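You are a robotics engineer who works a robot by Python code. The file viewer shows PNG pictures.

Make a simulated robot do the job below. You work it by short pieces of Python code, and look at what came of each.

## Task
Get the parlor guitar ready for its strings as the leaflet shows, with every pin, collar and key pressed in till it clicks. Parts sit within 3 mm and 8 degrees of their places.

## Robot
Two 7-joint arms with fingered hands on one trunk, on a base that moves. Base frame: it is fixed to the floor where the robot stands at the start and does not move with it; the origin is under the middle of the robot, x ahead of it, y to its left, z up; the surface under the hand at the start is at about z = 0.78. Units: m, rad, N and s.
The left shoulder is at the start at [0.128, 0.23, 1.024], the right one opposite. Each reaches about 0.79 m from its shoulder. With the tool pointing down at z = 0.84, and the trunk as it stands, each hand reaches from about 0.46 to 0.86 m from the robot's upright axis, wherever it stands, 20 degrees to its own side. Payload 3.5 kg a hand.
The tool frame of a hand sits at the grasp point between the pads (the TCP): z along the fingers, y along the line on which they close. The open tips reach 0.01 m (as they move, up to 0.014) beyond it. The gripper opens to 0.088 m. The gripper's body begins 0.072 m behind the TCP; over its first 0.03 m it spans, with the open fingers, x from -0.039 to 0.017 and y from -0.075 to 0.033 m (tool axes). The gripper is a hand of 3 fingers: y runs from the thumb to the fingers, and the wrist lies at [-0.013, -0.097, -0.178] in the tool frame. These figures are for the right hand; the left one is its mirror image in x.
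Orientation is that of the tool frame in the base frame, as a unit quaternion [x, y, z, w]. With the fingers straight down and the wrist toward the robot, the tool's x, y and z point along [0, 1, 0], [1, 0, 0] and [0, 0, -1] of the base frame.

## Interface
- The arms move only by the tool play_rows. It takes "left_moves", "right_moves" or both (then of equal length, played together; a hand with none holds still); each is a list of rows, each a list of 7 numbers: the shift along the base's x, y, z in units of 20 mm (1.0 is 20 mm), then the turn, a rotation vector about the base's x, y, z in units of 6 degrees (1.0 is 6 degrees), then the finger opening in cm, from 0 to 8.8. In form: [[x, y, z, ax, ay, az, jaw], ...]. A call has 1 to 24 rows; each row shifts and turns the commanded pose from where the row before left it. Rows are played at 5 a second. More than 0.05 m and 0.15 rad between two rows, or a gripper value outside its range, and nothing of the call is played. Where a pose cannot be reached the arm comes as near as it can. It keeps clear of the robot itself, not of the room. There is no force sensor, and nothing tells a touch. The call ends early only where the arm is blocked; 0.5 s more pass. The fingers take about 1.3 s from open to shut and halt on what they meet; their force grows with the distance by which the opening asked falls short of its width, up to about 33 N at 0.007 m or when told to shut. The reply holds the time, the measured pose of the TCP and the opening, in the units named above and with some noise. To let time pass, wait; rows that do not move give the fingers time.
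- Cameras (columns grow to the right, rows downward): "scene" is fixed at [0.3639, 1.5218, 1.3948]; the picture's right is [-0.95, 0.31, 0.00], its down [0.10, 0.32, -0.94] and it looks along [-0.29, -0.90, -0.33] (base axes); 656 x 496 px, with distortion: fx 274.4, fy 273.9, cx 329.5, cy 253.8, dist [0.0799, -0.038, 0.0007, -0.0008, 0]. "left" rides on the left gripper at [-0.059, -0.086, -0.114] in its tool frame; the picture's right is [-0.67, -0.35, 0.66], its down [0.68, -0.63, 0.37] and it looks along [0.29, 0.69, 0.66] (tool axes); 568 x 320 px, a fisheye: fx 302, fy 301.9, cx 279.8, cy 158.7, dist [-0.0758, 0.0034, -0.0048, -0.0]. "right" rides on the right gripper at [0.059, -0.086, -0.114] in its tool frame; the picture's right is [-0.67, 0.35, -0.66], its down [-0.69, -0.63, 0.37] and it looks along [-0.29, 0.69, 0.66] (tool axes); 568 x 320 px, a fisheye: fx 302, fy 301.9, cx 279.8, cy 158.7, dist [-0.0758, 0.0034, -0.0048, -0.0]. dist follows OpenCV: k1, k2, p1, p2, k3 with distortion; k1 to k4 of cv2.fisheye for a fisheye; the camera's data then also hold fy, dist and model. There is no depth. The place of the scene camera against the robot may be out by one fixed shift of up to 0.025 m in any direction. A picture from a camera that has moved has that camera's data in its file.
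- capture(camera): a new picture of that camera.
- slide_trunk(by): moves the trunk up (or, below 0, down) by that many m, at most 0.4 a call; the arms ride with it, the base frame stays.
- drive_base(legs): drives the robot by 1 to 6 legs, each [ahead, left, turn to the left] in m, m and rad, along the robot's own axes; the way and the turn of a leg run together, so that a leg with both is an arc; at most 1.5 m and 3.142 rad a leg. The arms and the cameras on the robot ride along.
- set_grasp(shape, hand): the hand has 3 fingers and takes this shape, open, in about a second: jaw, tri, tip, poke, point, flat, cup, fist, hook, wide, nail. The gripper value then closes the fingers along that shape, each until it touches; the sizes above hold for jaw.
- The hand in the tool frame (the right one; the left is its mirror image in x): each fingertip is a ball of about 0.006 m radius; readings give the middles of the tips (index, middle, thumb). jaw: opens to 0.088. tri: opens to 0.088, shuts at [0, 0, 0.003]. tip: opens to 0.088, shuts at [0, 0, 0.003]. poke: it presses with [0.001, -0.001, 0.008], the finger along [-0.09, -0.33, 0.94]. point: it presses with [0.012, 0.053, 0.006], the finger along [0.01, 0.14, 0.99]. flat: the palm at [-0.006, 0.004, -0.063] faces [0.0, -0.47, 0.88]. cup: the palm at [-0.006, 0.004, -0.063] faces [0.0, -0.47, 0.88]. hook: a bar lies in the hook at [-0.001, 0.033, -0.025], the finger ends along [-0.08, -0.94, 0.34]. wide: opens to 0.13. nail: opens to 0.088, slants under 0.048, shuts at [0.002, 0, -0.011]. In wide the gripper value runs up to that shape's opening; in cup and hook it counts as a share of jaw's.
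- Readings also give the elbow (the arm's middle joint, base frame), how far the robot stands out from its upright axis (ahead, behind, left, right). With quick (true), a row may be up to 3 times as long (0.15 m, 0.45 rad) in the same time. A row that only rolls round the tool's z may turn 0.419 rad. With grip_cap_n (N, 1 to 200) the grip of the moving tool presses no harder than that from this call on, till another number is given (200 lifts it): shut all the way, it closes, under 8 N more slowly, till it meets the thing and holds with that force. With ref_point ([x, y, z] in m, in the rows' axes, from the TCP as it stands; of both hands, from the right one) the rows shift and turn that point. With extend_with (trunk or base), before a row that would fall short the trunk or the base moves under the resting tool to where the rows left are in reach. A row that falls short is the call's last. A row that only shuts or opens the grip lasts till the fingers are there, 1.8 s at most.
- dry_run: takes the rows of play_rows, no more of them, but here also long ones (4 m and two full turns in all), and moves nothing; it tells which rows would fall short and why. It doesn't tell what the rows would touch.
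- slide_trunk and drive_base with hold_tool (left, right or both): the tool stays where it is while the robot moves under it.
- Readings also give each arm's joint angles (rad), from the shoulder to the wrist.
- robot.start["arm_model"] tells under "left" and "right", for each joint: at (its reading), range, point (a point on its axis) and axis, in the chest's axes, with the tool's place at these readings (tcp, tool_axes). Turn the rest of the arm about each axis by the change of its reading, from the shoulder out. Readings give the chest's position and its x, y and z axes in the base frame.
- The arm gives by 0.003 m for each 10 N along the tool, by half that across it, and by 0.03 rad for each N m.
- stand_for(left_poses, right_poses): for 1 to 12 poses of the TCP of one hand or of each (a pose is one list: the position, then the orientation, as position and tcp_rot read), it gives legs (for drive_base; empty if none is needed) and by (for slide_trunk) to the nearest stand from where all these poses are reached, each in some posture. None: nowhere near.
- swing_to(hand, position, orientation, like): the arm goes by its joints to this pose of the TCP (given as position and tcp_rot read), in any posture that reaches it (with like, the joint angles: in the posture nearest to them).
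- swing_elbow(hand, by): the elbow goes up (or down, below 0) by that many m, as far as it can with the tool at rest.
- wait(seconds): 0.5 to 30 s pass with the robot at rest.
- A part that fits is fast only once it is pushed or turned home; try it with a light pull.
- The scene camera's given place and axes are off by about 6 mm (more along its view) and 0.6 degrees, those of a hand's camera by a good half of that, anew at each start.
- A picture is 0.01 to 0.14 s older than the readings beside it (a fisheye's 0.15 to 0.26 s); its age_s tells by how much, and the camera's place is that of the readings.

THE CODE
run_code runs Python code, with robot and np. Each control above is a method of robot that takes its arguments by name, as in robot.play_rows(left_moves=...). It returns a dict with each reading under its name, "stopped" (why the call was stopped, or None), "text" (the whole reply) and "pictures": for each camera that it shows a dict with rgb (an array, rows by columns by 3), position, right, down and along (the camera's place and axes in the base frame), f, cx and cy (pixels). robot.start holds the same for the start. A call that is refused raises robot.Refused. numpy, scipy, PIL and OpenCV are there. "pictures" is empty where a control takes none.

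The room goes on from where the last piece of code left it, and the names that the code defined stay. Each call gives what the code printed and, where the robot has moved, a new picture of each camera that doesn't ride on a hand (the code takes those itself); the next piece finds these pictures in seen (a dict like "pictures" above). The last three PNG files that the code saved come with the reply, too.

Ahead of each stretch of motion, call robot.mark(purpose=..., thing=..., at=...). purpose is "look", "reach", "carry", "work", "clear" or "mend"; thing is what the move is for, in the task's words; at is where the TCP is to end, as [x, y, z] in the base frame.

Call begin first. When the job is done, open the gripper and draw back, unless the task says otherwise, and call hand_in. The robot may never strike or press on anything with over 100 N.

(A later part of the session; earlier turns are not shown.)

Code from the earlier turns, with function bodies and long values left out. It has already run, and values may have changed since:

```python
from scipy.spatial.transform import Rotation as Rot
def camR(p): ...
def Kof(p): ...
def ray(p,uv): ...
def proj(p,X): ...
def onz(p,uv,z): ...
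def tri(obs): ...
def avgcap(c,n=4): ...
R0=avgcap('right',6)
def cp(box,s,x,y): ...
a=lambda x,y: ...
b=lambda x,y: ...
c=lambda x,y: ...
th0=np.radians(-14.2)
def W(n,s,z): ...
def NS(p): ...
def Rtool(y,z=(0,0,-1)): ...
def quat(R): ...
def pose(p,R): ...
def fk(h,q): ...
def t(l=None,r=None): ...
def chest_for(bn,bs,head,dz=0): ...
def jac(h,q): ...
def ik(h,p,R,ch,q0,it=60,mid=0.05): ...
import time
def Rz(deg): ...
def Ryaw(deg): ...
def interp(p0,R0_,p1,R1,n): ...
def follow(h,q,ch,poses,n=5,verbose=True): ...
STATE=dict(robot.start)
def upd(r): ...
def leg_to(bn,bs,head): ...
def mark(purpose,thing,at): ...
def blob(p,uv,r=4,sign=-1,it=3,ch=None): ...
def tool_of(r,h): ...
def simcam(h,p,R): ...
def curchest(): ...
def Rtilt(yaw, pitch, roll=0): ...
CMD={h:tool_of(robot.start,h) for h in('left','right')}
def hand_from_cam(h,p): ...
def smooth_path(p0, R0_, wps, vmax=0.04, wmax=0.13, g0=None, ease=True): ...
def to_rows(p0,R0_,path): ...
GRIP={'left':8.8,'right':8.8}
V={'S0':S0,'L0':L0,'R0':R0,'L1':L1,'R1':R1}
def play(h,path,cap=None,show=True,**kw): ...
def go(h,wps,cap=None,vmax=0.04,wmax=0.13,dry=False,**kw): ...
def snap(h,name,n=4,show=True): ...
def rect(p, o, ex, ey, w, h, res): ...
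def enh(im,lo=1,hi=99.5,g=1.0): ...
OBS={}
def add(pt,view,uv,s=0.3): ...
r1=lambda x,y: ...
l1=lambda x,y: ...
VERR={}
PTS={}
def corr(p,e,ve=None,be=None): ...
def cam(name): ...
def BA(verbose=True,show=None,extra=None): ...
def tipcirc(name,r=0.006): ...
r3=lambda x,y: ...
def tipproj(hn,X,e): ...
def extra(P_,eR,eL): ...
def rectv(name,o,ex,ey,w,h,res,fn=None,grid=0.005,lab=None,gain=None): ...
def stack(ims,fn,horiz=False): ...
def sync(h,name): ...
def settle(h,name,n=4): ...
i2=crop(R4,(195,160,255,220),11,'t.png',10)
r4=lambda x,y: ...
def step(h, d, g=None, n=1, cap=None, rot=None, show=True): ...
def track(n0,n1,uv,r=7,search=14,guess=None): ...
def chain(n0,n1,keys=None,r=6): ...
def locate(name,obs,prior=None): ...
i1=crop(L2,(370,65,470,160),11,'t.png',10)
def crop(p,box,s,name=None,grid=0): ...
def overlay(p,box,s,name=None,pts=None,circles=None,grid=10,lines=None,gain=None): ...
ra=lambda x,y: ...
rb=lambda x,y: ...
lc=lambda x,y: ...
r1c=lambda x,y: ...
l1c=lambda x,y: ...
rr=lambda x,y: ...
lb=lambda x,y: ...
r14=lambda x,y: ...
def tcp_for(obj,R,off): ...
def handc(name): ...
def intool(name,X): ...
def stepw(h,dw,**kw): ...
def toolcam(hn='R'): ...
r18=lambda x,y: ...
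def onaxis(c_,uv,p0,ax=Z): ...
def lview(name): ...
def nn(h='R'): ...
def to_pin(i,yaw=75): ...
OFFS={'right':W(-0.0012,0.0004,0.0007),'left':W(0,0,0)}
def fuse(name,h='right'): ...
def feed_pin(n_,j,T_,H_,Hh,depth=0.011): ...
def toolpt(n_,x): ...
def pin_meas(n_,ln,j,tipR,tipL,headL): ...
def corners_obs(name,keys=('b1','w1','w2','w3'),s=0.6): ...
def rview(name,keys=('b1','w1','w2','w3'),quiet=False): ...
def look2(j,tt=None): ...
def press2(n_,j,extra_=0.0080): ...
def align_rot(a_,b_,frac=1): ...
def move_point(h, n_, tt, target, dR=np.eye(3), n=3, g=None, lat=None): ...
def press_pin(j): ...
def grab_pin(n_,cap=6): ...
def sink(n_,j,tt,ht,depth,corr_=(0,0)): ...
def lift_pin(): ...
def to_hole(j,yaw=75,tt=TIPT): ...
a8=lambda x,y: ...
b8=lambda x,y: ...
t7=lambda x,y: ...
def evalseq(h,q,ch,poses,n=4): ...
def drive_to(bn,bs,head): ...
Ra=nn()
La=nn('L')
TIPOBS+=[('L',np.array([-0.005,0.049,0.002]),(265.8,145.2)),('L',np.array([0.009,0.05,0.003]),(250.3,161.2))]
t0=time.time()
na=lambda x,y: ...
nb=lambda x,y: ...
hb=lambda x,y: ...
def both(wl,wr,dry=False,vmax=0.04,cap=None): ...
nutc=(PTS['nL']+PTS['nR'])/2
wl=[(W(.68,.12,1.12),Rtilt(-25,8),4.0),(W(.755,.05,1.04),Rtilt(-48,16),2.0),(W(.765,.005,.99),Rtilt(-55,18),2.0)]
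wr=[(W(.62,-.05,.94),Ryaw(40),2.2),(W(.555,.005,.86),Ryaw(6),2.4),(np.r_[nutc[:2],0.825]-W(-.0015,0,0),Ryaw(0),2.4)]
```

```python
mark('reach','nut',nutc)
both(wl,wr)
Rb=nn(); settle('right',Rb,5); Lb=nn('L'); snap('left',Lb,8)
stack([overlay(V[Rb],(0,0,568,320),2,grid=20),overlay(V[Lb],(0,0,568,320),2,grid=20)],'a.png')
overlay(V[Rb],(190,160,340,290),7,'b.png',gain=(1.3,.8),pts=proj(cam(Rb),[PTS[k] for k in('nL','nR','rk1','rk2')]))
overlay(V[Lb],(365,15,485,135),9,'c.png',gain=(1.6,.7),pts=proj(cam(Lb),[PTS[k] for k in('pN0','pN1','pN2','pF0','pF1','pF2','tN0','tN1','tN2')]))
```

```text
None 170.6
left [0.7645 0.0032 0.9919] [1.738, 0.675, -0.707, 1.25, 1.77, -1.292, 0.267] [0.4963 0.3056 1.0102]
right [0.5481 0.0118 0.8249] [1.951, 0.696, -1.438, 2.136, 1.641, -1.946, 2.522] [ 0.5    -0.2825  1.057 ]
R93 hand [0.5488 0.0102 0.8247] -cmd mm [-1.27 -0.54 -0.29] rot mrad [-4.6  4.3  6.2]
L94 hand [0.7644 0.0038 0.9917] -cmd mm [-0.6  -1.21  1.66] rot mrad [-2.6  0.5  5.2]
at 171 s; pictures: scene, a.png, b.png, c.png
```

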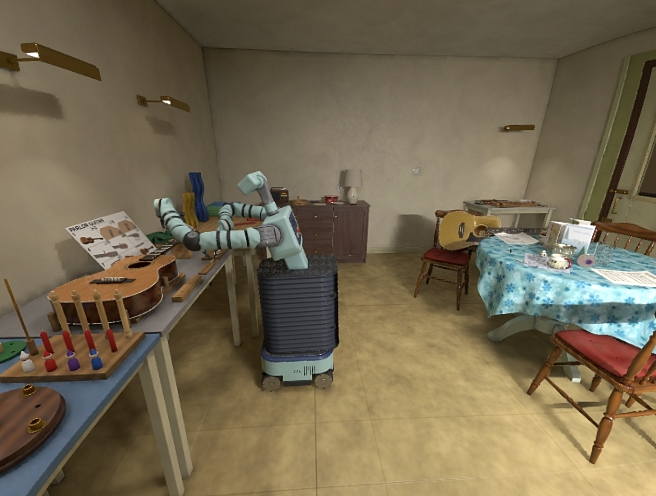

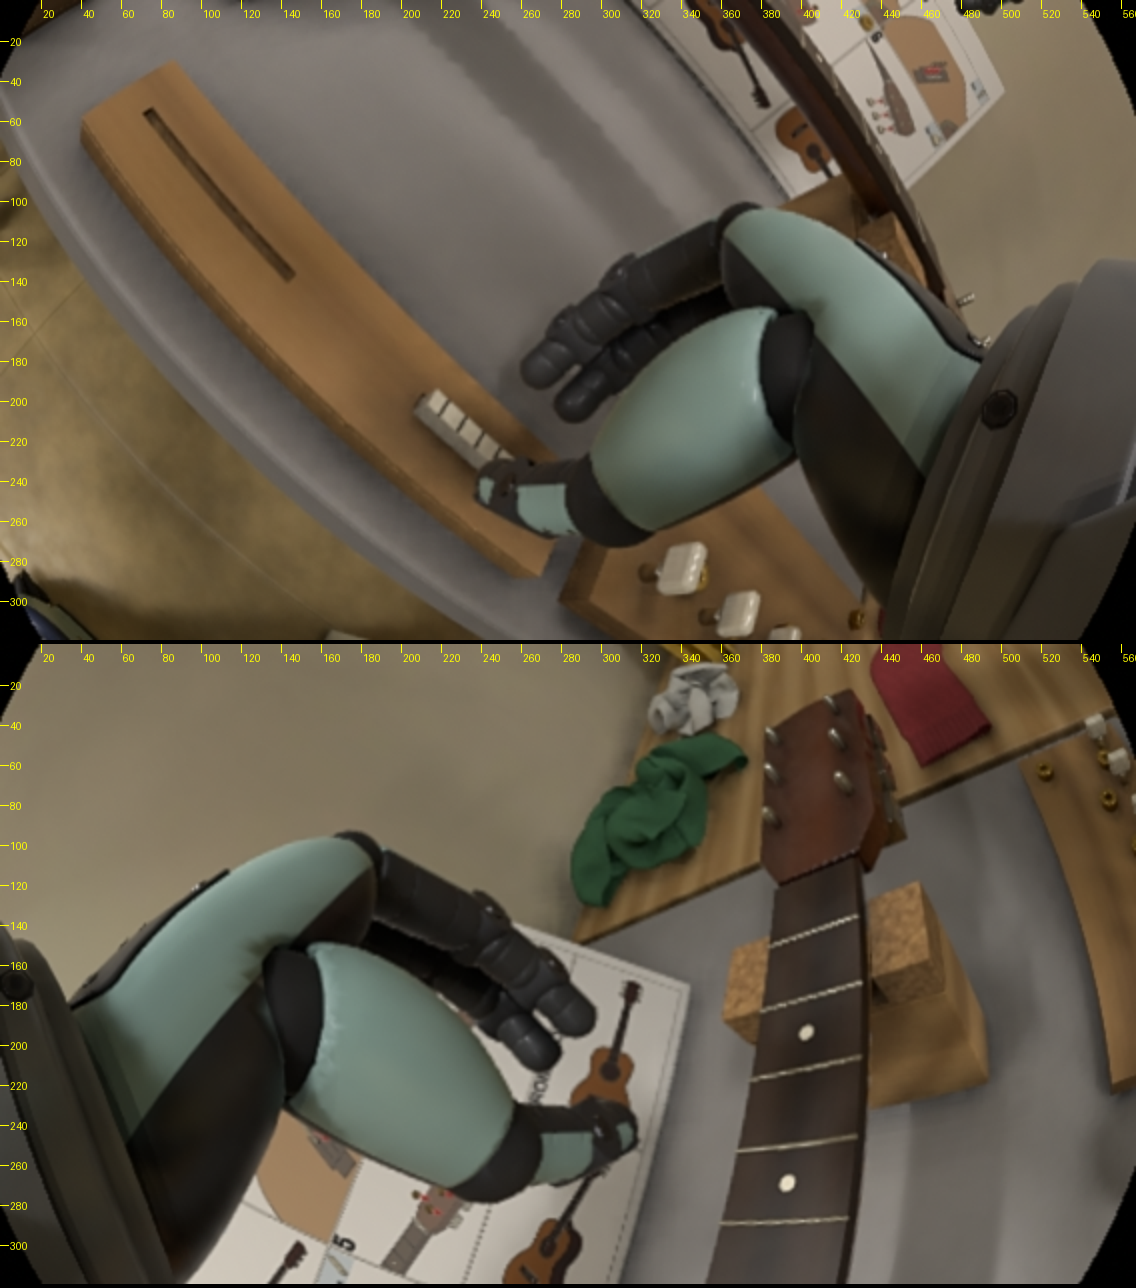

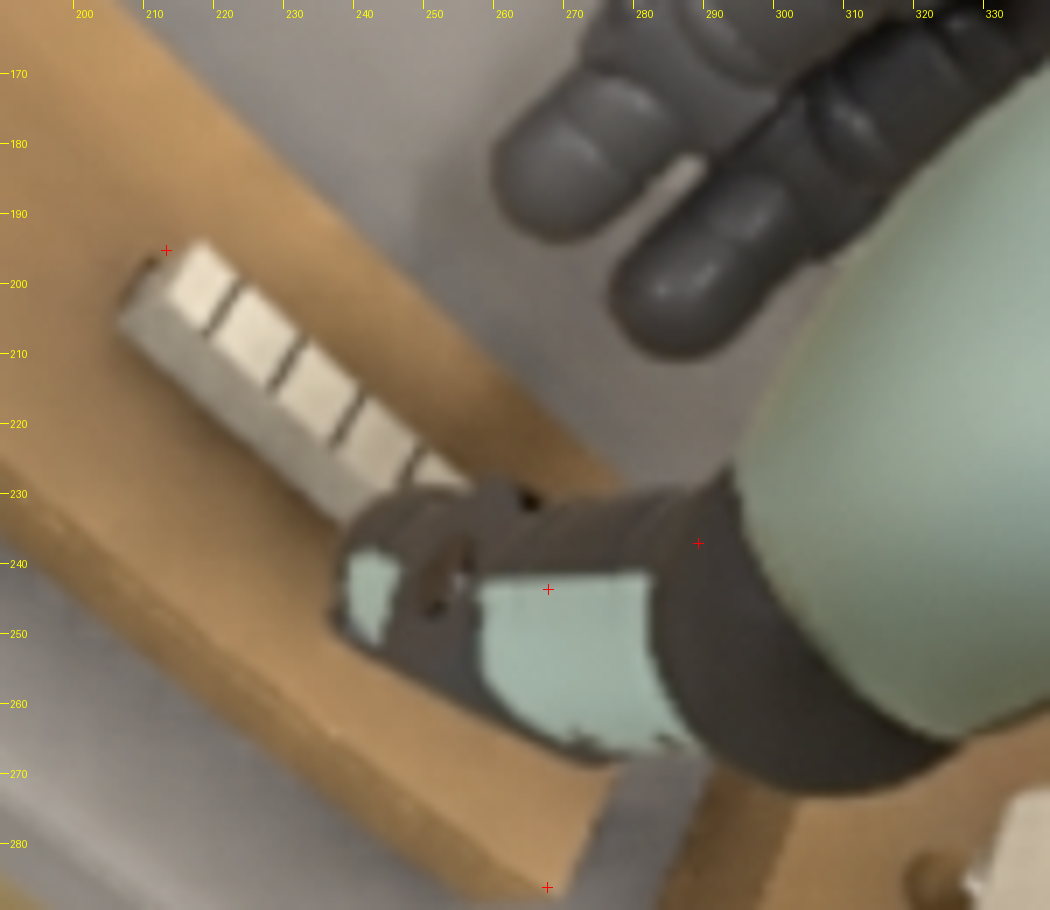

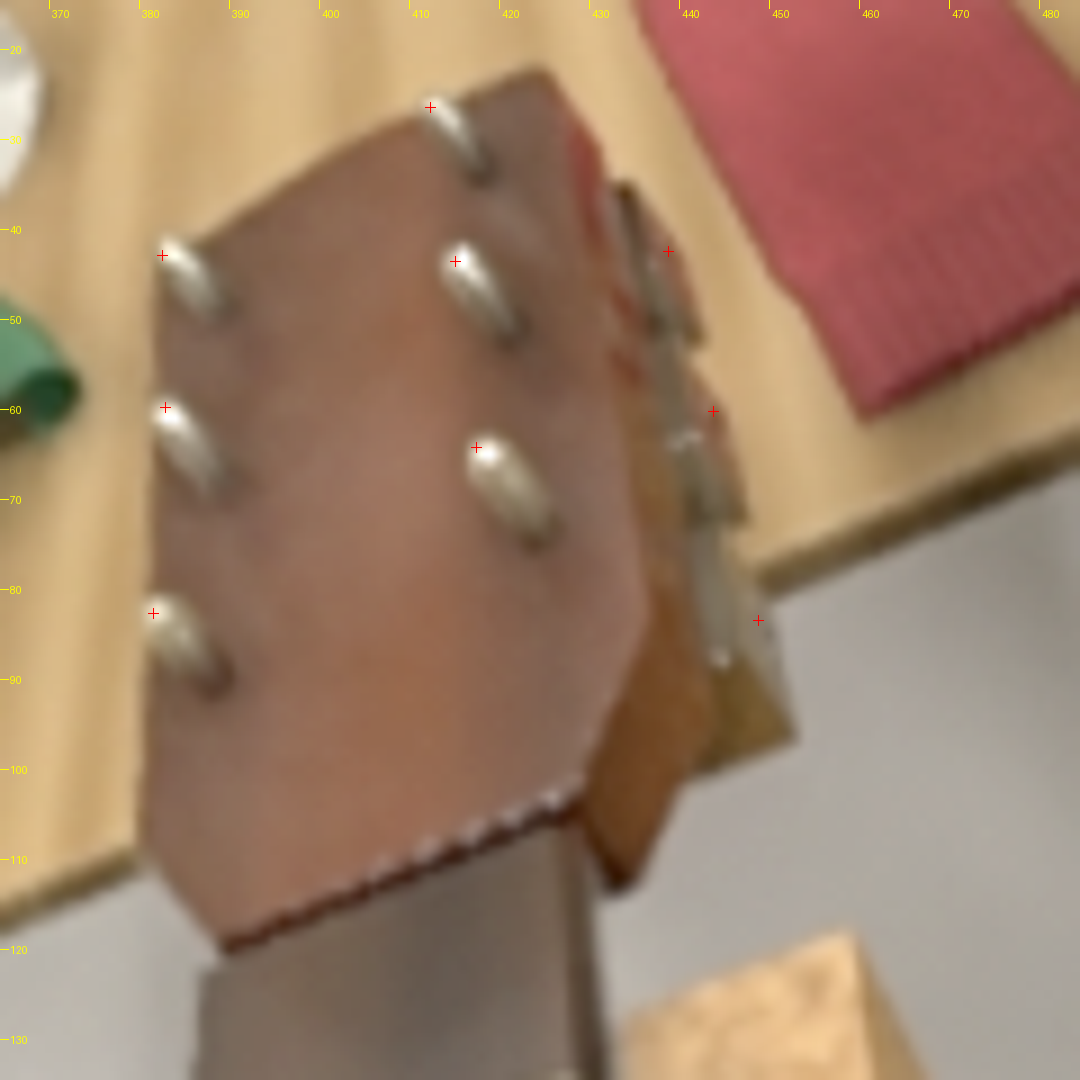

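```python
import inspect
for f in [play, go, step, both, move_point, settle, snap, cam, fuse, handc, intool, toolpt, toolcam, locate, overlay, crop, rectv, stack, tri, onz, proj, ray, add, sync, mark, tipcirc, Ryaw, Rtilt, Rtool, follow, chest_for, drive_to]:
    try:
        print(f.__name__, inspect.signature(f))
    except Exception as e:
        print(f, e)
print(CMD, GRIP, OFFS)
print(list(V.keys())[-12:])
print({k:np.round(NS(v),4).tolist() for k,v in PTS.items()})
```

```text
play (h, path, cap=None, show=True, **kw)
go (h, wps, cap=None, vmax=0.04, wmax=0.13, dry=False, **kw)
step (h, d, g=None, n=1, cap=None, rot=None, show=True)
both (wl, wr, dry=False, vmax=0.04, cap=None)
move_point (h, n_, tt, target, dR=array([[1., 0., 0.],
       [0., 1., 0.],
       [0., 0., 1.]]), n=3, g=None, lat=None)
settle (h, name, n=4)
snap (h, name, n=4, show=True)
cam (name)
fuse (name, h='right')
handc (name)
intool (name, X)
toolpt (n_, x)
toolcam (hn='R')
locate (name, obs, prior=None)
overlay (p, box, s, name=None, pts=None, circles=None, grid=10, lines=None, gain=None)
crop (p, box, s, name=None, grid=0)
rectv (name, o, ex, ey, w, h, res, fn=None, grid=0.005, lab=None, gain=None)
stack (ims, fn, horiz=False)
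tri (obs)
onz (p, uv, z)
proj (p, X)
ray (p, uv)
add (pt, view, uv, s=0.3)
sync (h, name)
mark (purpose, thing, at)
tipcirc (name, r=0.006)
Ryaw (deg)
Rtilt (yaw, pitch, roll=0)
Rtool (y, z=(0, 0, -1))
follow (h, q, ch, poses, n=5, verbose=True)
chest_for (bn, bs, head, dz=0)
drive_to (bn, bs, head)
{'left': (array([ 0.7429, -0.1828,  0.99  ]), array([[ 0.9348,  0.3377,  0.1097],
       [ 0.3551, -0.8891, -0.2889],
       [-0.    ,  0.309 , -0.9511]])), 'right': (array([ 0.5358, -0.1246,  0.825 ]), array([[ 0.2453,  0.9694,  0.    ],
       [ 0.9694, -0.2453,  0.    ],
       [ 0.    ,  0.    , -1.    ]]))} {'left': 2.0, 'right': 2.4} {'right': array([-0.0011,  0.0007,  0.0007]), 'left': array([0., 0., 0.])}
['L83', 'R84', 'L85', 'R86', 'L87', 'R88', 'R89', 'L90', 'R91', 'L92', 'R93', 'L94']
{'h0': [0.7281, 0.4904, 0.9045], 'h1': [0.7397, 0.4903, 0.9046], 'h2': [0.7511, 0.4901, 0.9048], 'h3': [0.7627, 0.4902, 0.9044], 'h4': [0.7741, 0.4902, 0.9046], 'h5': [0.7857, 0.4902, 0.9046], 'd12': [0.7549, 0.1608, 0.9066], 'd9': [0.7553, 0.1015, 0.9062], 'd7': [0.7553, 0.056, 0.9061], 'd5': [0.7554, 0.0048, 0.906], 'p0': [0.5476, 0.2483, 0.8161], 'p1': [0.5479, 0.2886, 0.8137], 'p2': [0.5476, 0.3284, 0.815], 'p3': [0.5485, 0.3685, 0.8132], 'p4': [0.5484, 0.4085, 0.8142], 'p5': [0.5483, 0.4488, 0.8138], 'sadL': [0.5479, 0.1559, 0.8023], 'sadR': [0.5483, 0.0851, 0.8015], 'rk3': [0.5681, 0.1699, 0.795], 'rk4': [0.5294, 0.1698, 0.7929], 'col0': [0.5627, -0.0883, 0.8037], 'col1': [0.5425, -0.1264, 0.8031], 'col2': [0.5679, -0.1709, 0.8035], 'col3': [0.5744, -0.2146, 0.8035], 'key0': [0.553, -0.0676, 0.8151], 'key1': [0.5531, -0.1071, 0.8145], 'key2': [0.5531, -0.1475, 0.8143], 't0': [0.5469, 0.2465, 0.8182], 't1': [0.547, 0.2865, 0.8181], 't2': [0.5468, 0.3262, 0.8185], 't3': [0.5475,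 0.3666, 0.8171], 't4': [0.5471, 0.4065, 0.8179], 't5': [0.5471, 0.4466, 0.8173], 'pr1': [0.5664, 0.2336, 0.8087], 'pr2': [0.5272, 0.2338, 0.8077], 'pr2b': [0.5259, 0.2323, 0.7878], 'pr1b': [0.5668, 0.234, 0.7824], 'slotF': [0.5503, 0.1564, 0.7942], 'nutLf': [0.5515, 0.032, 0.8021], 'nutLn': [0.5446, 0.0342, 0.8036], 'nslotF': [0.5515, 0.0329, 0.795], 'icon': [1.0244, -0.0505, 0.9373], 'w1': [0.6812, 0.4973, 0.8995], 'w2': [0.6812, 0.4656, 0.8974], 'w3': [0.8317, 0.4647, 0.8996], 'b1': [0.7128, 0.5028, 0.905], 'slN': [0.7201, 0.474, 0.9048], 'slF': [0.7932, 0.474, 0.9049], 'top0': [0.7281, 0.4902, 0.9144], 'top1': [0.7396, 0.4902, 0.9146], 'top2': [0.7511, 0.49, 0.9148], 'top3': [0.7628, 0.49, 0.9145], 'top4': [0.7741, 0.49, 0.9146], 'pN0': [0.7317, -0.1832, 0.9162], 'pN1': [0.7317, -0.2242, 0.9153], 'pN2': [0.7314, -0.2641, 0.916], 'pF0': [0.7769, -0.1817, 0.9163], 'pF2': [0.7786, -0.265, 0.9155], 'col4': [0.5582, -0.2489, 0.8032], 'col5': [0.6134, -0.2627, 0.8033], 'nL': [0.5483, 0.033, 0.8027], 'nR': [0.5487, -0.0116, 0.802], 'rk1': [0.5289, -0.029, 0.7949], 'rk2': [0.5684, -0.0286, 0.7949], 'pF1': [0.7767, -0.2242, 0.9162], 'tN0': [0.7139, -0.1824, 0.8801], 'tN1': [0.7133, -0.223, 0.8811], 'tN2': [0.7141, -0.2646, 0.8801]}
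at 171 s; pictures: none, as the robot has not moved
```

```python
import os,glob
print(os.getcwd()); print(sorted(glob.glob('*.png'),key=os.path.getmtime)[-30:])
from PIL import Image
for nme in ['R93','L94']:
    im=Image.fromarray(np.clip(V[nme]['rgb'],0,255).astype(np.uint8)).resize((568*2,320*2),Image.LANCZOS); im.save(nme+'_full.png')
print(list(V.keys()))
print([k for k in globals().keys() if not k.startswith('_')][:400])
```

```text
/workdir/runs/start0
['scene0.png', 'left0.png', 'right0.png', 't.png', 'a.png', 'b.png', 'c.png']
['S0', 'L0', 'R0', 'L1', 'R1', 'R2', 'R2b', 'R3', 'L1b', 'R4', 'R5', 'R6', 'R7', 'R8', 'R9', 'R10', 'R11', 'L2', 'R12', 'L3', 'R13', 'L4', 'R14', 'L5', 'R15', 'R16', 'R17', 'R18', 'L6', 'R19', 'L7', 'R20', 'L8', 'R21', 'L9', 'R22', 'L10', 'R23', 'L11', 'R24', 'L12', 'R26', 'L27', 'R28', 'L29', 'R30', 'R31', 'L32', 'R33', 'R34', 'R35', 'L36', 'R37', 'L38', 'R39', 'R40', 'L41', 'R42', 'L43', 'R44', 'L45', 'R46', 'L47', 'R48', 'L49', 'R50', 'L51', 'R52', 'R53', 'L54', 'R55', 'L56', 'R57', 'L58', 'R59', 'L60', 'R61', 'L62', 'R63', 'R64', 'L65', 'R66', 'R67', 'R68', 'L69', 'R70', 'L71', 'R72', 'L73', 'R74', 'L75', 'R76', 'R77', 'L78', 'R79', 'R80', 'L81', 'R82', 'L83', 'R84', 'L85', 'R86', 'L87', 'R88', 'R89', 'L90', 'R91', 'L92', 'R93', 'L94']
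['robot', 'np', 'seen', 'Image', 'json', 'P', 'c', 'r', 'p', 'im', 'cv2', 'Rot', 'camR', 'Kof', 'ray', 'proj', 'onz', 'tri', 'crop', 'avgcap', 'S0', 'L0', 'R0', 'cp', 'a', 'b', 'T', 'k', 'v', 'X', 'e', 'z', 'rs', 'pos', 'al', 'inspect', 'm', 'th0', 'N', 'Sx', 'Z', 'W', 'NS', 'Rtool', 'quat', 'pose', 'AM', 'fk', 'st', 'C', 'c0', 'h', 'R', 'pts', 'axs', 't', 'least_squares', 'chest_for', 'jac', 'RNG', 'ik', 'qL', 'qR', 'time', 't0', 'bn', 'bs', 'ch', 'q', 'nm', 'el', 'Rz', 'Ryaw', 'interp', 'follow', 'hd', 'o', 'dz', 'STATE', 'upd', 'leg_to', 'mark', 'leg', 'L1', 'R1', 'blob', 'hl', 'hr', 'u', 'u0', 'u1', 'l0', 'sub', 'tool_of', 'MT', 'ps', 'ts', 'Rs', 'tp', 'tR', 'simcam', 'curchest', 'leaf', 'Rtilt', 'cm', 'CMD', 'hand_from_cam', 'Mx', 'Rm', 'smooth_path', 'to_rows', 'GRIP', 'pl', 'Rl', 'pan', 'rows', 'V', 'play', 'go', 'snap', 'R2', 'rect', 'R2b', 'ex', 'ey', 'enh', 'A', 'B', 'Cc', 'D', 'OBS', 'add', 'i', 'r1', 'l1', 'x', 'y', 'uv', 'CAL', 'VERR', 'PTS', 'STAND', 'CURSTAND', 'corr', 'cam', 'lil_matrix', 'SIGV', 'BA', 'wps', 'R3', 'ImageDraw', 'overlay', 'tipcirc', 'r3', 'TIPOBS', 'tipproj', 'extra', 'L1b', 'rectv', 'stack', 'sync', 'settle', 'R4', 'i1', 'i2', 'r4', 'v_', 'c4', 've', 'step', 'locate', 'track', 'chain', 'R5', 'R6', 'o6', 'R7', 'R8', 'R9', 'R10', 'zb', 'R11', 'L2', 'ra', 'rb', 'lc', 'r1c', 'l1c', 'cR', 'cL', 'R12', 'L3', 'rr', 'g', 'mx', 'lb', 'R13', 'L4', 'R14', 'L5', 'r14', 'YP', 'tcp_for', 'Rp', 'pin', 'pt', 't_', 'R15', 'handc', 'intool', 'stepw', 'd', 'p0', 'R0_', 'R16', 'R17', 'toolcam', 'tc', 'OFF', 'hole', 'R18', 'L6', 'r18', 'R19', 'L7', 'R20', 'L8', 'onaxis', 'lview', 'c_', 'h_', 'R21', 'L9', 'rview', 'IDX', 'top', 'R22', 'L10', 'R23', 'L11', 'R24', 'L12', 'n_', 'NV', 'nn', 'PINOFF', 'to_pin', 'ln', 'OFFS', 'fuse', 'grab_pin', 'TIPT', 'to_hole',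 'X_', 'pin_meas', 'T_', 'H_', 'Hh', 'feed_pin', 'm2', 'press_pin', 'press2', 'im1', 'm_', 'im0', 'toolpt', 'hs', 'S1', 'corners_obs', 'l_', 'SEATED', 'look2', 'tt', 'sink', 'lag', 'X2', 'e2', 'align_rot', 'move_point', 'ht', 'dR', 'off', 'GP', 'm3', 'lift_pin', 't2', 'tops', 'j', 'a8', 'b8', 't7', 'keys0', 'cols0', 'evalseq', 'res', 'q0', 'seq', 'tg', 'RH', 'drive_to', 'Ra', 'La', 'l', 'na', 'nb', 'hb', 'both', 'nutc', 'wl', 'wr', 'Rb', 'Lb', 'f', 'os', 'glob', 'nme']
at 171 s; pictures: R93_full.png, L94_full.png
```

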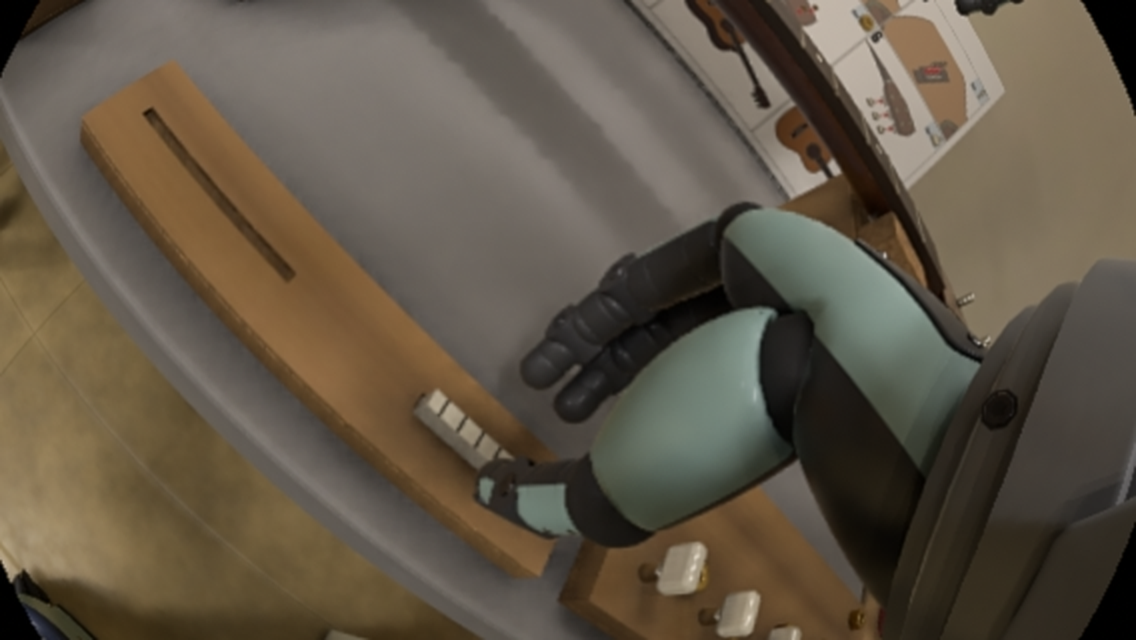

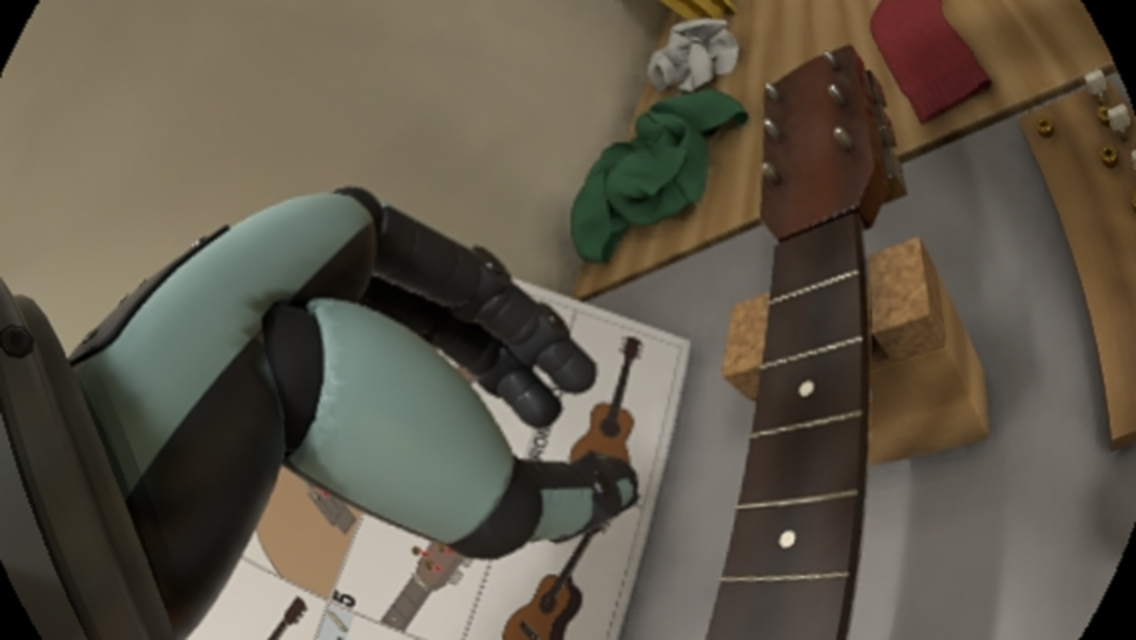

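```python
r=cam('R93'); l=cam('L94')
i1=overlay(r,(190,175,290,265),8,None,pts={'nL':PTS['nL'],'nR':PTS['nR']},grid=10)
i2=overlay(l,(370,15,470,135),7,None,pts={k:PTS[k] for k in ['pN0','pF0','pN1','pF1','pN2','pF2']},grid=10,gain=1.6)
i1.save('a.png'); i2.save('b.png')
print(NS(r['position']),NS(l['position']))
```

```text
Traceback (most recent call last):
  File "code105", line 2, in <module>
    i1=overlay(r,(190,175,290,265),8,None,pts={'nL':PTS['nL'],'nR':PTS['nR']},grid=10)
  File "code41", line 18, in overlay
    x,y=f(uv); d.line([(x-5,y),(x+5,y)],fill=(255,0,0)); d.line([(x,y-5),(x,y+5)],fill=(255,0,0))
        ~^^^^
  File "code41", line 16, in <lambda>
    f=lambda uv:((uv[0]-box[0]+.5)*s,(uv[1]-box[1]+.5)*s)
                  ~~~~~^~~~~~~
TypeError: unsupported operand type(s) for -: 'str' and 'int'
at 171 s; pictures: none, as the robot has not moved
```

```python
i1=overlay(r,(190,175,290,265),8,'a.png',pts=[proj(r,PTS['nL']),proj(r,PTS['nR'])],grid=10)
i2=overlay(l,(370,15,470,135),7,'b.png',pts=[proj(l,PTS[k]) for k in ['pN0','pF0','pN1','pF1','pN2','pF2']],grid=10,gain=1.6)
print(NS(r['position']),NS(l['position']))
print(type(i1))
```

```text
Traceback (most recent call last):
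  File "code106", line 1, in <module>
    i1=overlay(r,(190,175,290,265),8,'a.png',pts=[proj(r,PTS['nL']),proj(r,PTS['nR'])],grid=10)
  File "code41", line 18, in overlay
    x,y=f(uv); d.line([(x-5,y),(x+5,y)],fill=(255,0,0)); d.line([(x,y-5),(x,y+5)],fill=(255,0,0))
        ~^^^^
  File "code41", line 16, in <lambda>
    f=lambda uv:((uv[0]-box[0]+.5)*s,(uv[1]-box[1]+.5)*s)
                                      ~~^^^
IndexError: index 1 is out of bounds for axis 0 with size 1
at 171 s; pictures: none, as the robot has not moved
```

```python
def pj(p,X):
    return np.asarray(proj(p,np.asarray(X,float))).reshape(-1,2)[0] if np.ndim(X)==1 else np.asarray(proj(p,np.asarray(X,float))).reshape(-1,2)
i1=overlay(r,(190,175,290,265),8,'a.png',pts=[pj(r,PTS['nL']),pj(r,PTS['nR'])],grid=10)
i2=overlay(l,(370,15,470,135),7,'b.png',pts=[pj(l,PTS[k]) for k in ['pN0','pF0','pN1','pF1','pN2','pF2']],grid=10,gain=1.6)
print(NS(r['position']),NS(l['position']))
print(type(i1))
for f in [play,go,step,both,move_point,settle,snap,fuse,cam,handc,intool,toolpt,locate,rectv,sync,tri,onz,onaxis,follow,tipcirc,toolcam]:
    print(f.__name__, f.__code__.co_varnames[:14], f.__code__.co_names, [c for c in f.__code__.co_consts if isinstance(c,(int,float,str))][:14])
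```

```text
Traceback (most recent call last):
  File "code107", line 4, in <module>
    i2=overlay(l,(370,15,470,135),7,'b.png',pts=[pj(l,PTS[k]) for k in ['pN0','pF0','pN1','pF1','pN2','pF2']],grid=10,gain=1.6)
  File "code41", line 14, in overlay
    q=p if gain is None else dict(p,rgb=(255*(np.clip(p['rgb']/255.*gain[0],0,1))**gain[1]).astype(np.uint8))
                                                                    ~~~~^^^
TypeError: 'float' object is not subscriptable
at 171 s; pictures: a.png
```

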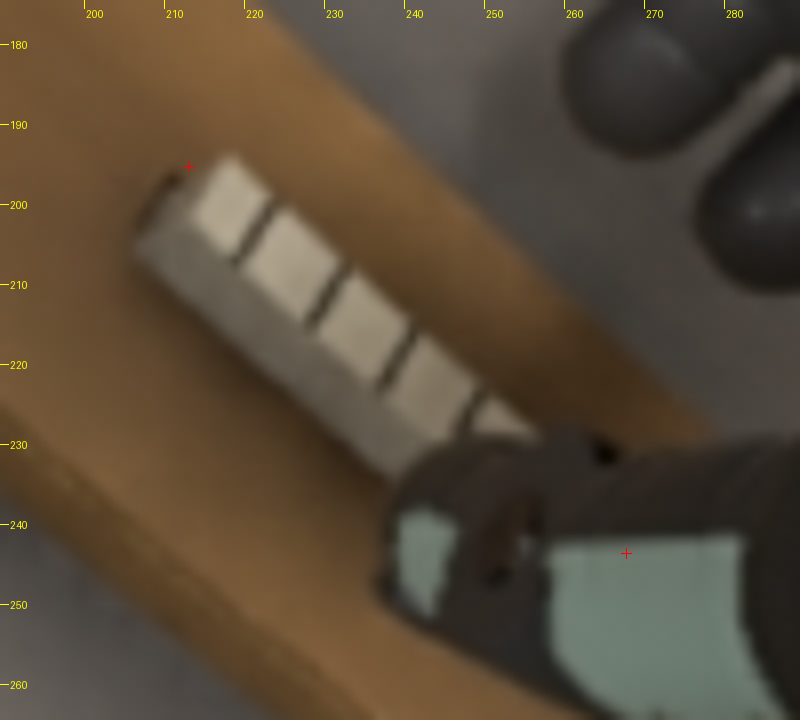

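```python
i2=overlay(l,(370,15,470,135),7,'b.png',pts=[pj(l,PTS[k]) for k in ['pN0','pF0','pN1','pF1','pN2','pF2']],grid=10,gain=(1.6,0.8))
print(NS(r['position']),NS(l['position']))
for uv in [(218.5,193.7),(213,201.5),(224,199.7),(219,207),(250.7,223.8),(247.8,228.5)]:
    print(uv,[np.round(NS(onz(r,uv,z)),4) for z in (0.8025,0.8035)])
for uv in [(206.3,205),(239,235),(269,287.5)]:
    print(uv,[np.round(NS(onz(r,uv,z)),4) for z in (0.7945,0.7955)])
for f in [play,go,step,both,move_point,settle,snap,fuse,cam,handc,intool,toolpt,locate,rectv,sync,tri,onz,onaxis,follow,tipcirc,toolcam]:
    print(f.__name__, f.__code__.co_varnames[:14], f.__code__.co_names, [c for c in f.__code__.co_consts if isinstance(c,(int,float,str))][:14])
```

```text
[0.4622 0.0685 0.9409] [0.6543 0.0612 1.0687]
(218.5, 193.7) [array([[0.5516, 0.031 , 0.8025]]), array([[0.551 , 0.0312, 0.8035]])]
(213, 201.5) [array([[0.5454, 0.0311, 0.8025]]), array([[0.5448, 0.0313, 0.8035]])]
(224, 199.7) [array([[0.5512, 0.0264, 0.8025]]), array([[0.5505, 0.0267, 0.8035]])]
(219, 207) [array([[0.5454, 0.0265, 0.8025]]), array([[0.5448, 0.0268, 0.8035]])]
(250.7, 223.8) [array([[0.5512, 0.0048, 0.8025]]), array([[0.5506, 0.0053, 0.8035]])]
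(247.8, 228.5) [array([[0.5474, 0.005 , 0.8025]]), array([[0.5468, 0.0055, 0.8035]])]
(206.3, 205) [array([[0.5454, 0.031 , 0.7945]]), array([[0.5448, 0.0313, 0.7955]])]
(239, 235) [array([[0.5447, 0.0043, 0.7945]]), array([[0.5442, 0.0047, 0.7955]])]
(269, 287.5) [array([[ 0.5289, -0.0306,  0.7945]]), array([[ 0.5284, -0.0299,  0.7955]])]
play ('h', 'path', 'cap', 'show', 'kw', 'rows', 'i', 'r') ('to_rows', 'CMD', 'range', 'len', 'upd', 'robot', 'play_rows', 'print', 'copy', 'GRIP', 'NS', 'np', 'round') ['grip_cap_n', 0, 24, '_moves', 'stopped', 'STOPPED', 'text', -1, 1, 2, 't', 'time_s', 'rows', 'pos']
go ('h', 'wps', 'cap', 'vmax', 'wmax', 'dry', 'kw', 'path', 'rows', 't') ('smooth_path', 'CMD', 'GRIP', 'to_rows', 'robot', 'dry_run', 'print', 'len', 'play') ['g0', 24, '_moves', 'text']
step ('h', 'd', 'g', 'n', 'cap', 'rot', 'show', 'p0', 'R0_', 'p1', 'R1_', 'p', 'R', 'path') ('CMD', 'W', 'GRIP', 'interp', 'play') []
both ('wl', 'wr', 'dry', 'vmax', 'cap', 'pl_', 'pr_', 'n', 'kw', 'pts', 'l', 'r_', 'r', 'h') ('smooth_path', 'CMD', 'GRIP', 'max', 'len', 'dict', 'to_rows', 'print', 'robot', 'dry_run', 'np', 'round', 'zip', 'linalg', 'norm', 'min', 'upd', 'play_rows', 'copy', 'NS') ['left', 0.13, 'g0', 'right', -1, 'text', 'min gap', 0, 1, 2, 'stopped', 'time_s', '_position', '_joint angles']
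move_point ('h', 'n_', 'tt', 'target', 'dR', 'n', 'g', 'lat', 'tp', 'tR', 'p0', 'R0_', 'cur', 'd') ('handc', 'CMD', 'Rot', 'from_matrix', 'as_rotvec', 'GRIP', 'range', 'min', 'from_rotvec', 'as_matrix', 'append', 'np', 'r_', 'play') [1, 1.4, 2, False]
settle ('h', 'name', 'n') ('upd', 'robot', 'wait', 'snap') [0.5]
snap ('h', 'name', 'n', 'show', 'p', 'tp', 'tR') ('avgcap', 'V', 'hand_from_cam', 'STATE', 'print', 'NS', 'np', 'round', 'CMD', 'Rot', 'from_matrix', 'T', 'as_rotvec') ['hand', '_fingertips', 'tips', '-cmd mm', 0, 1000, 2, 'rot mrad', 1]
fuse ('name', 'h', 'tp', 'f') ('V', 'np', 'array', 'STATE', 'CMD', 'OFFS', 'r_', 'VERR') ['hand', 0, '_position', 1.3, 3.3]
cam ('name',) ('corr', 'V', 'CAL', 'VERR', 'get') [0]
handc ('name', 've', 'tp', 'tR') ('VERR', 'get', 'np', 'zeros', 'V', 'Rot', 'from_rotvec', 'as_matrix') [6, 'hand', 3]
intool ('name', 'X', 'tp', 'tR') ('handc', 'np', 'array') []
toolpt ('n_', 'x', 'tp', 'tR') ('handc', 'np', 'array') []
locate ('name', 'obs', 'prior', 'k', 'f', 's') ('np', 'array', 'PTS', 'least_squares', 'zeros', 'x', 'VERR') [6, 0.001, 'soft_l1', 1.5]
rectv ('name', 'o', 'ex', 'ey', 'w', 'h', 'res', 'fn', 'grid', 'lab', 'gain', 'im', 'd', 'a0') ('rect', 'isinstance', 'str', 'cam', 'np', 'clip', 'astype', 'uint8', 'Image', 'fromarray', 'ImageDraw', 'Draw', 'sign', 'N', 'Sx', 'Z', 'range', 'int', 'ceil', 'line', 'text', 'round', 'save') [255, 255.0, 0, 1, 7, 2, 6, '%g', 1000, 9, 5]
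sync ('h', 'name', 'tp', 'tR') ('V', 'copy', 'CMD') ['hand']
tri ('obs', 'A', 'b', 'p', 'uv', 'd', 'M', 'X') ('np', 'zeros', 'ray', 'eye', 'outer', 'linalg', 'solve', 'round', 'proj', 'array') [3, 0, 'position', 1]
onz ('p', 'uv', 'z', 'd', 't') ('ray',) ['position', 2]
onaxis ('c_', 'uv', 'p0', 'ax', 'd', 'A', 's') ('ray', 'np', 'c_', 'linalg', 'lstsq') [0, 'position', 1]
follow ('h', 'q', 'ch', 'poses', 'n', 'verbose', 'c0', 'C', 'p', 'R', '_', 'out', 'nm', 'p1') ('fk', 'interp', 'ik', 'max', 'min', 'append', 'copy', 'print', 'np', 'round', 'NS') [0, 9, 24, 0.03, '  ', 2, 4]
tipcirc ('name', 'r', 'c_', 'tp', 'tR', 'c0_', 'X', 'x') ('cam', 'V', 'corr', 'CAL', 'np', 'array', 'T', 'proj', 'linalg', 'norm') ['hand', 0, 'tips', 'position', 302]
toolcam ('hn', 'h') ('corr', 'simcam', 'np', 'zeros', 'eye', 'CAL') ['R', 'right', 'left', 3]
at 171 s; pictures: b.png
```

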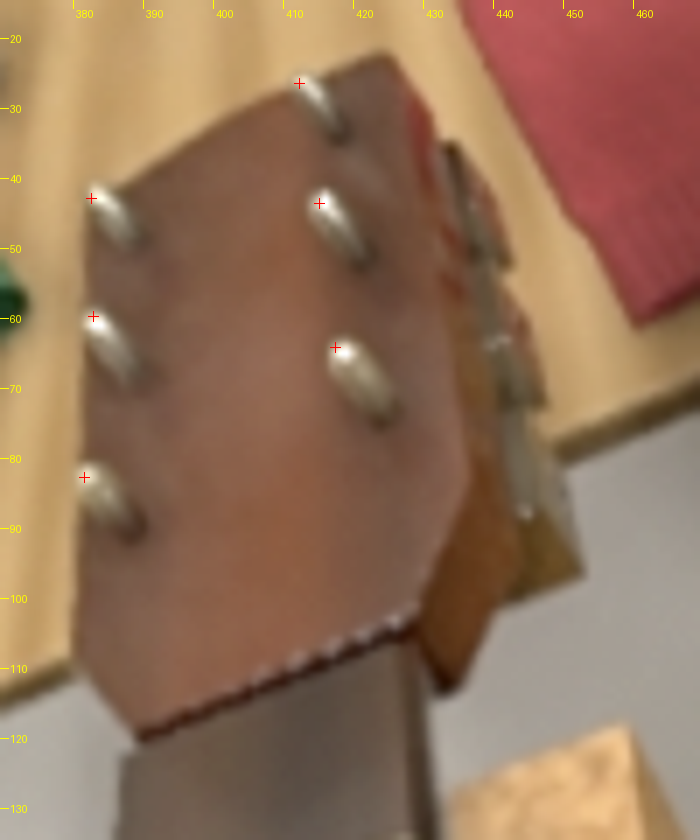

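```python
tp,tR=handc('R93'); print(NS(tp), NS(CMD['right'][0]), np.round(tR,3))
print(NS(V['R93']['hand'][0]), VERR.get('R93'))
print(np.round([NS(t) for t in V['R93']['tips']],4))
print({k:v for k,v in STATE.items() if k not in('text','pictures')})
```

```text
[0.5488 0.0102 0.8247] [0.55   0.0107 0.825 ] [[ 0.239  0.971 -0.005]
 [ 0.971 -0.239 -0.003]
 [-0.005 -0.004 -1.   ]]
[0.5488 0.0102 0.8247] None
[[ 0.0003  0.0192  0.0027]
 [-0.0128  0.0154  0.0036]
 [ 0.0047 -0.0176  0.0019]]
{'stopped': None, 'time_s': 171.1, 'left_position': [0.743, -0.1849, 0.9923], 'left_tcp_rot': [0.971, 0.18, 0.028, 0.154], 'left_opening': 0.0199, 'left_shape': 'jaw', 'left_fingertips': [[-0.0045, 0.0163, 0.0035], [0.0092, 0.0158, 0.0034], [0.0002, -0.0161, 0.0021]], 'left_joint angles': [1.738, 0.675, -0.705, 1.246, 1.772, -1.292, 0.265], 'left_elbow': [0.5586, 0.1773, 1.0068], 'right_position': [0.5343, -0.123, 0.8249], 'right_tcp_rot': [0.787, 0.617, -0.003, -0.001], 'right_opening': 0.0237, 'right_shape': 'jaw', 'right_fingertips': [[0.005, 0.0185, 0.0027], [-0.0086, 0.0181, 0.0036], [0.0002, -0.0182, 0.0019]], 'right_joint angles': [1.951, 0.696, -1.438, 2.136, 1.642, -1.946, 2.522], 'right_elbow': [0.4154, -0.3965, 1.057], 'trunk travel left (down, up)': [-0.099, 0.355], 'robot x, y, heading': [0.0683, -0.0118, -0.251], 'stands out': [0.732, 0.249, 0.38, 0.349], 'chest position': [0.1411, -0.0302, 1.008], 'chest axes': [[0.9148, -0.2326, -0.3301], [0.2463, 0.9692, -0.0002], [0.32, -0.0811, 0.9439]], 'arm_model': {'left': {'at': [2.55411, 1.05924, -1.26257, 1.84446, 2.44381, -2.119, 2.08968], 'range': [[-1.15192, 2.96706], [-0.40143, 2.56563], [-2.56563, 2.56563], [0.03491, 2.51327], [-2.86234, 2.86234], [-2.86234, 2.86234], [-3.00197, 3.00197]], 'point': [[0.0358, 0.1739, 0.0001],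 [0.0467, 0.2305, 0.0349], [0.0828, 0.2739, 0.1055], [0.1701, 0.3498, 0.2841], [0.1818, 0.2678, 0.3324], [0.1812, 0.0796, 0.381], [0.227, 0.0796, 0.3506]], 'axis': [[0.0009, -0.9556, -0.2947], [-0.8344, -0.1631, 0.5264], [-0.3992, -0.4797, -0.7814], [0.9104, -0.1061, -0.3999], [0.003, 0.9682, -0.2501], [-0.8328, 0.4287, -0.3504], [-0.8332, 0.0003, 0.553]], 'slides': [False, False, False, False, False, False, False], 'tcp': [0.3317, 0.0668, 0.2456], 'tool_axes': [[-0.0004, 1.0, -0.0011], [0.9431, 0.0007, 0.3326], [0.3326, -0.0009, -0.9431]]}, 'right': {'at': [2.21098, 1.72421, -0.73845, 1.86471, 2.8688, -2.57454, 1.80275], 'range': [[-1.15192, 2.96706], [-0.40143, 2.56563], [-2.56563, 2.56563], [0.03491, 2.51327], [-2.86234, 2.86234], [-2.86234, 2.86234], [-3.00197, 3.00197]], 'point': [[0.0357, -0.1721, 0.0004], [0.0516, -0.2301, 0.0309], [0.062, -0.3131, 0.0649], [0.0889, -0.4956, 0.1709], [0.0975, -0.4595, 0.2593], [0.1075, -0.3357, 0.4088], [0.1534, -0.3357, 0.3784]], 'axis': [[-0.0014, -0.9551, 0.2963], [0.6003, -0.2378, -0.7636], [0.1153, -0.9191, 0.3769], [-0.9894, -0.0723, 0.1263], [0.0516, 0.637, 0.7691], [0.8826, 0.1999, 0.4256], [0.8333, -0.0003, -0.5528]], 'slides': [False, False, False, False, False, False, False], 'tcp': [0.2581, -0.3231, 0.2734], 'tool_axes': [[-0.0004, 1.0, -0.0011], [0.943, 0.0007, 0.3328], [0.3328, -0.0009, -0.943]]}}, "right joints allow a turn about the tool's z of": [1.047, -2.793], "left joints allow a turn about the tool's z of": [0.698, -2.269]}
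at 171 s; pictures: none, as the robot has not moved
```

```python
p0,R0_=CMD['right']
tgt=p0+W(0.0008,0,0.8042-0.825)
mark('reach','nut',tgt)
step('right',(0.0008,0,0.8042-0.825),n=3)
play('right',[(CMD['right'][0],CMD['right'][1],0.06)],cap=6)
Ra=nn('R'); settle('right',Ra)
print(STATE['right_opening'],STATE['right_fingertips'])
r=cam(Ra)
overlay(r,(190,150,320,260),7,'a.png',grid=10)
```

```text
t 172.2 rows 3 pos [0.5487 0.0118 0.8031] open 0.0237 q [1.908, 0.677, -1.464, 2.129, 1.578, -1.934, 2.529] elb [ 0.5  -0.28  1.03]
t 173.8 rows 1 pos [0.5487 0.0119 0.8034] open 0.0018 q [1.908, 0.677, -1.464, 2.129, 1.578, -1.934, 2.529] elb [ 0.5  -0.28  1.03]
R95 hand [0.5495 0.0111 0.8037] -cmd mm [-1.32  0.42 -0.54] rot mrad [-2.3  4.4  8.9]
0.0014 [[0.0056, 0.0056, 0.0032], [-0.009, 0.0063, 0.003], [-0.0001, -0.0071, 0.0012]]
at 174 s; pictures: scene, a.png
```

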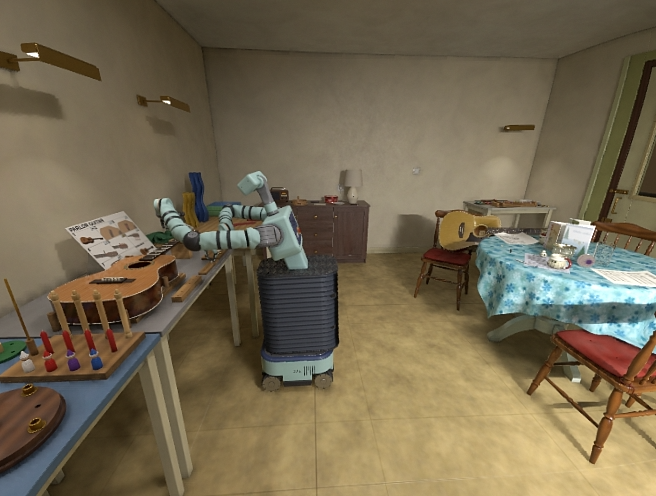

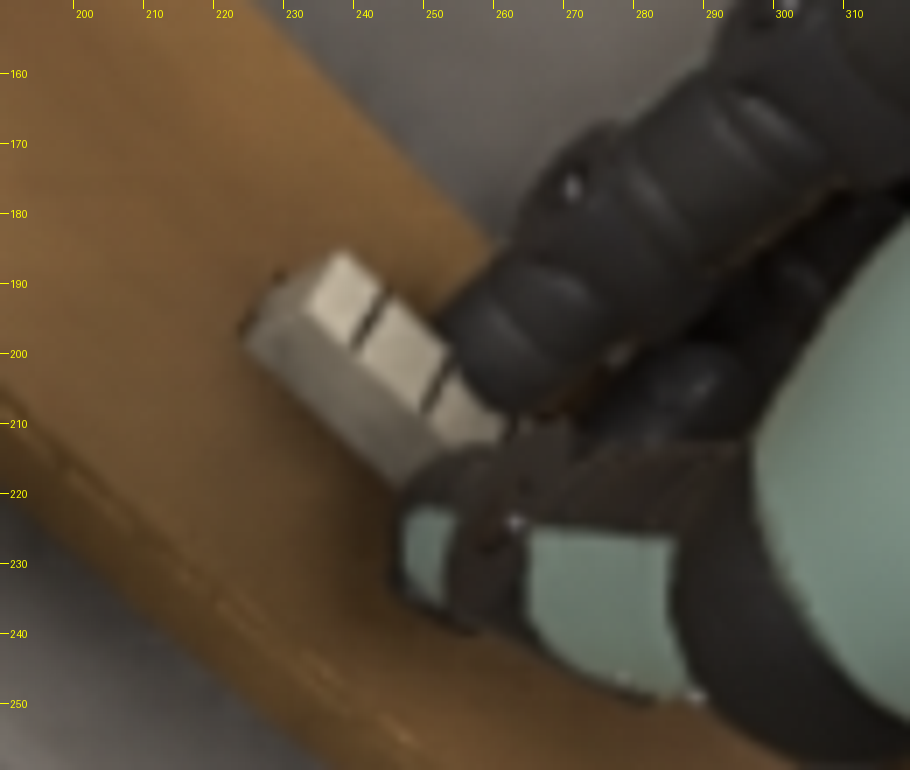

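```python
for uv in [(238.5,185.3),(232.7,193.3),(244.5,191),(240,199.3),(254.5,200.5),(250,208.7)]:
    print(uv,[np.round(NS(onz(r,uv,z)[0]),4) for z in (0.8025,0.8045)])
for uv in [(224,198.3),(246.5,219.5)]:
    print(uv,[np.round(NS(onz(r,uv,z)[0]),4) for z in (0.7945,0.7955)])
print([np.round(NS(toolpt(Ra,t)),4) for t in STATE['right_fingertips']])
overlay(r,(200,165,300,250),9,'a.png',grid=10,circles=tipcirc(Ra),gain=(1.5,0.7))
```

```text
(238.5, 185.3) [array([0.5506, 0.0315, 0.8025]), array([0.5491, 0.0322, 0.8045])]
(232.7, 193.3) [array([0.5446, 0.0318, 0.8025]), array([0.5432, 0.0324, 0.8045])]
(244.5, 191) [array([0.5506, 0.0272, 0.8025]), array([0.5492, 0.0279, 0.8045])]
(240, 199.3) [array([0.545 , 0.0269, 0.8025]), array([0.5436, 0.0276, 0.8045])]
(254.5, 200.5) [array([0.5506, 0.0199, 0.8025]), array([0.5491, 0.0207, 0.8045])]
(250, 208.7) [array([0.5449, 0.0198, 0.8025]), array([0.5435, 0.0206, 0.8045])]
(224, 198.3) [array([0.5442, 0.0317, 0.7945]), array([0.5435, 0.032 , 0.7955])]
(246.5, 219.5) [array([0.5438, 0.0151, 0.7945]), array([0.5432, 0.0155, 0.7955])]
[array([0.555 , 0.0168, 0.8004]), array([0.5559, 0.0022, 0.8007]), array([0.5424, 0.011 , 0.8025])]
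at 174 s; pictures: a.png
```

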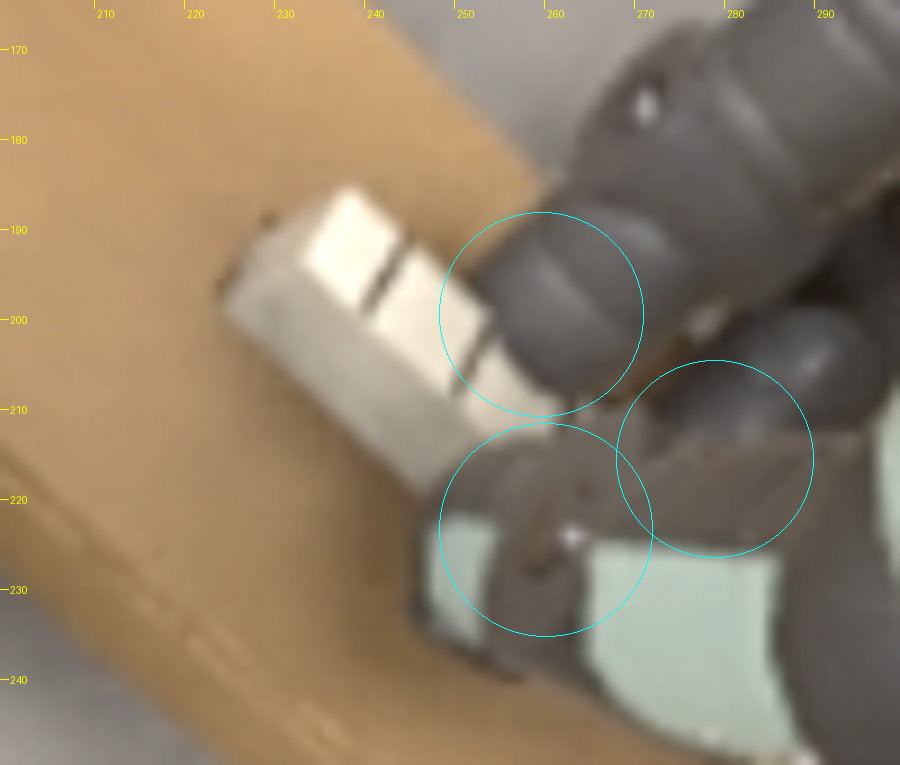

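```python
mark('carry','nut',W(0.7555,-0.138,0.916))
step('right',(0,0,0.024),n=3,cap=8)
Ra2=nn('R'); settle('right',Ra2)
print(STATE['right_opening'],STATE['right_fingertips'])
r=cam(Ra2)
overlay(r,(190,165,300,260),8,'a.png',grid=10,gain=(1.2,0.9))
```

```text
t 175.5 rows 3 pos [0.5501 0.0098 0.8283] open 0.0014 q [1.946, 0.702, -1.421, 2.138, 1.653, -1.96, 2.519] elb [ 0.5  -0.28  1.05]
R96 hand [0.5486 0.009  0.828 ] -cmd mm [-2.26 -1.72 -0.24] rot mrad [-4.1  4.5  5.4]
0.0014 [[0.0054, 0.0059, 0.0029], [-0.0094, 0.0066, 0.0032], [-0.0001, -0.0071, 0.0012]]
at 176 s; pictures: scene, a.png
```

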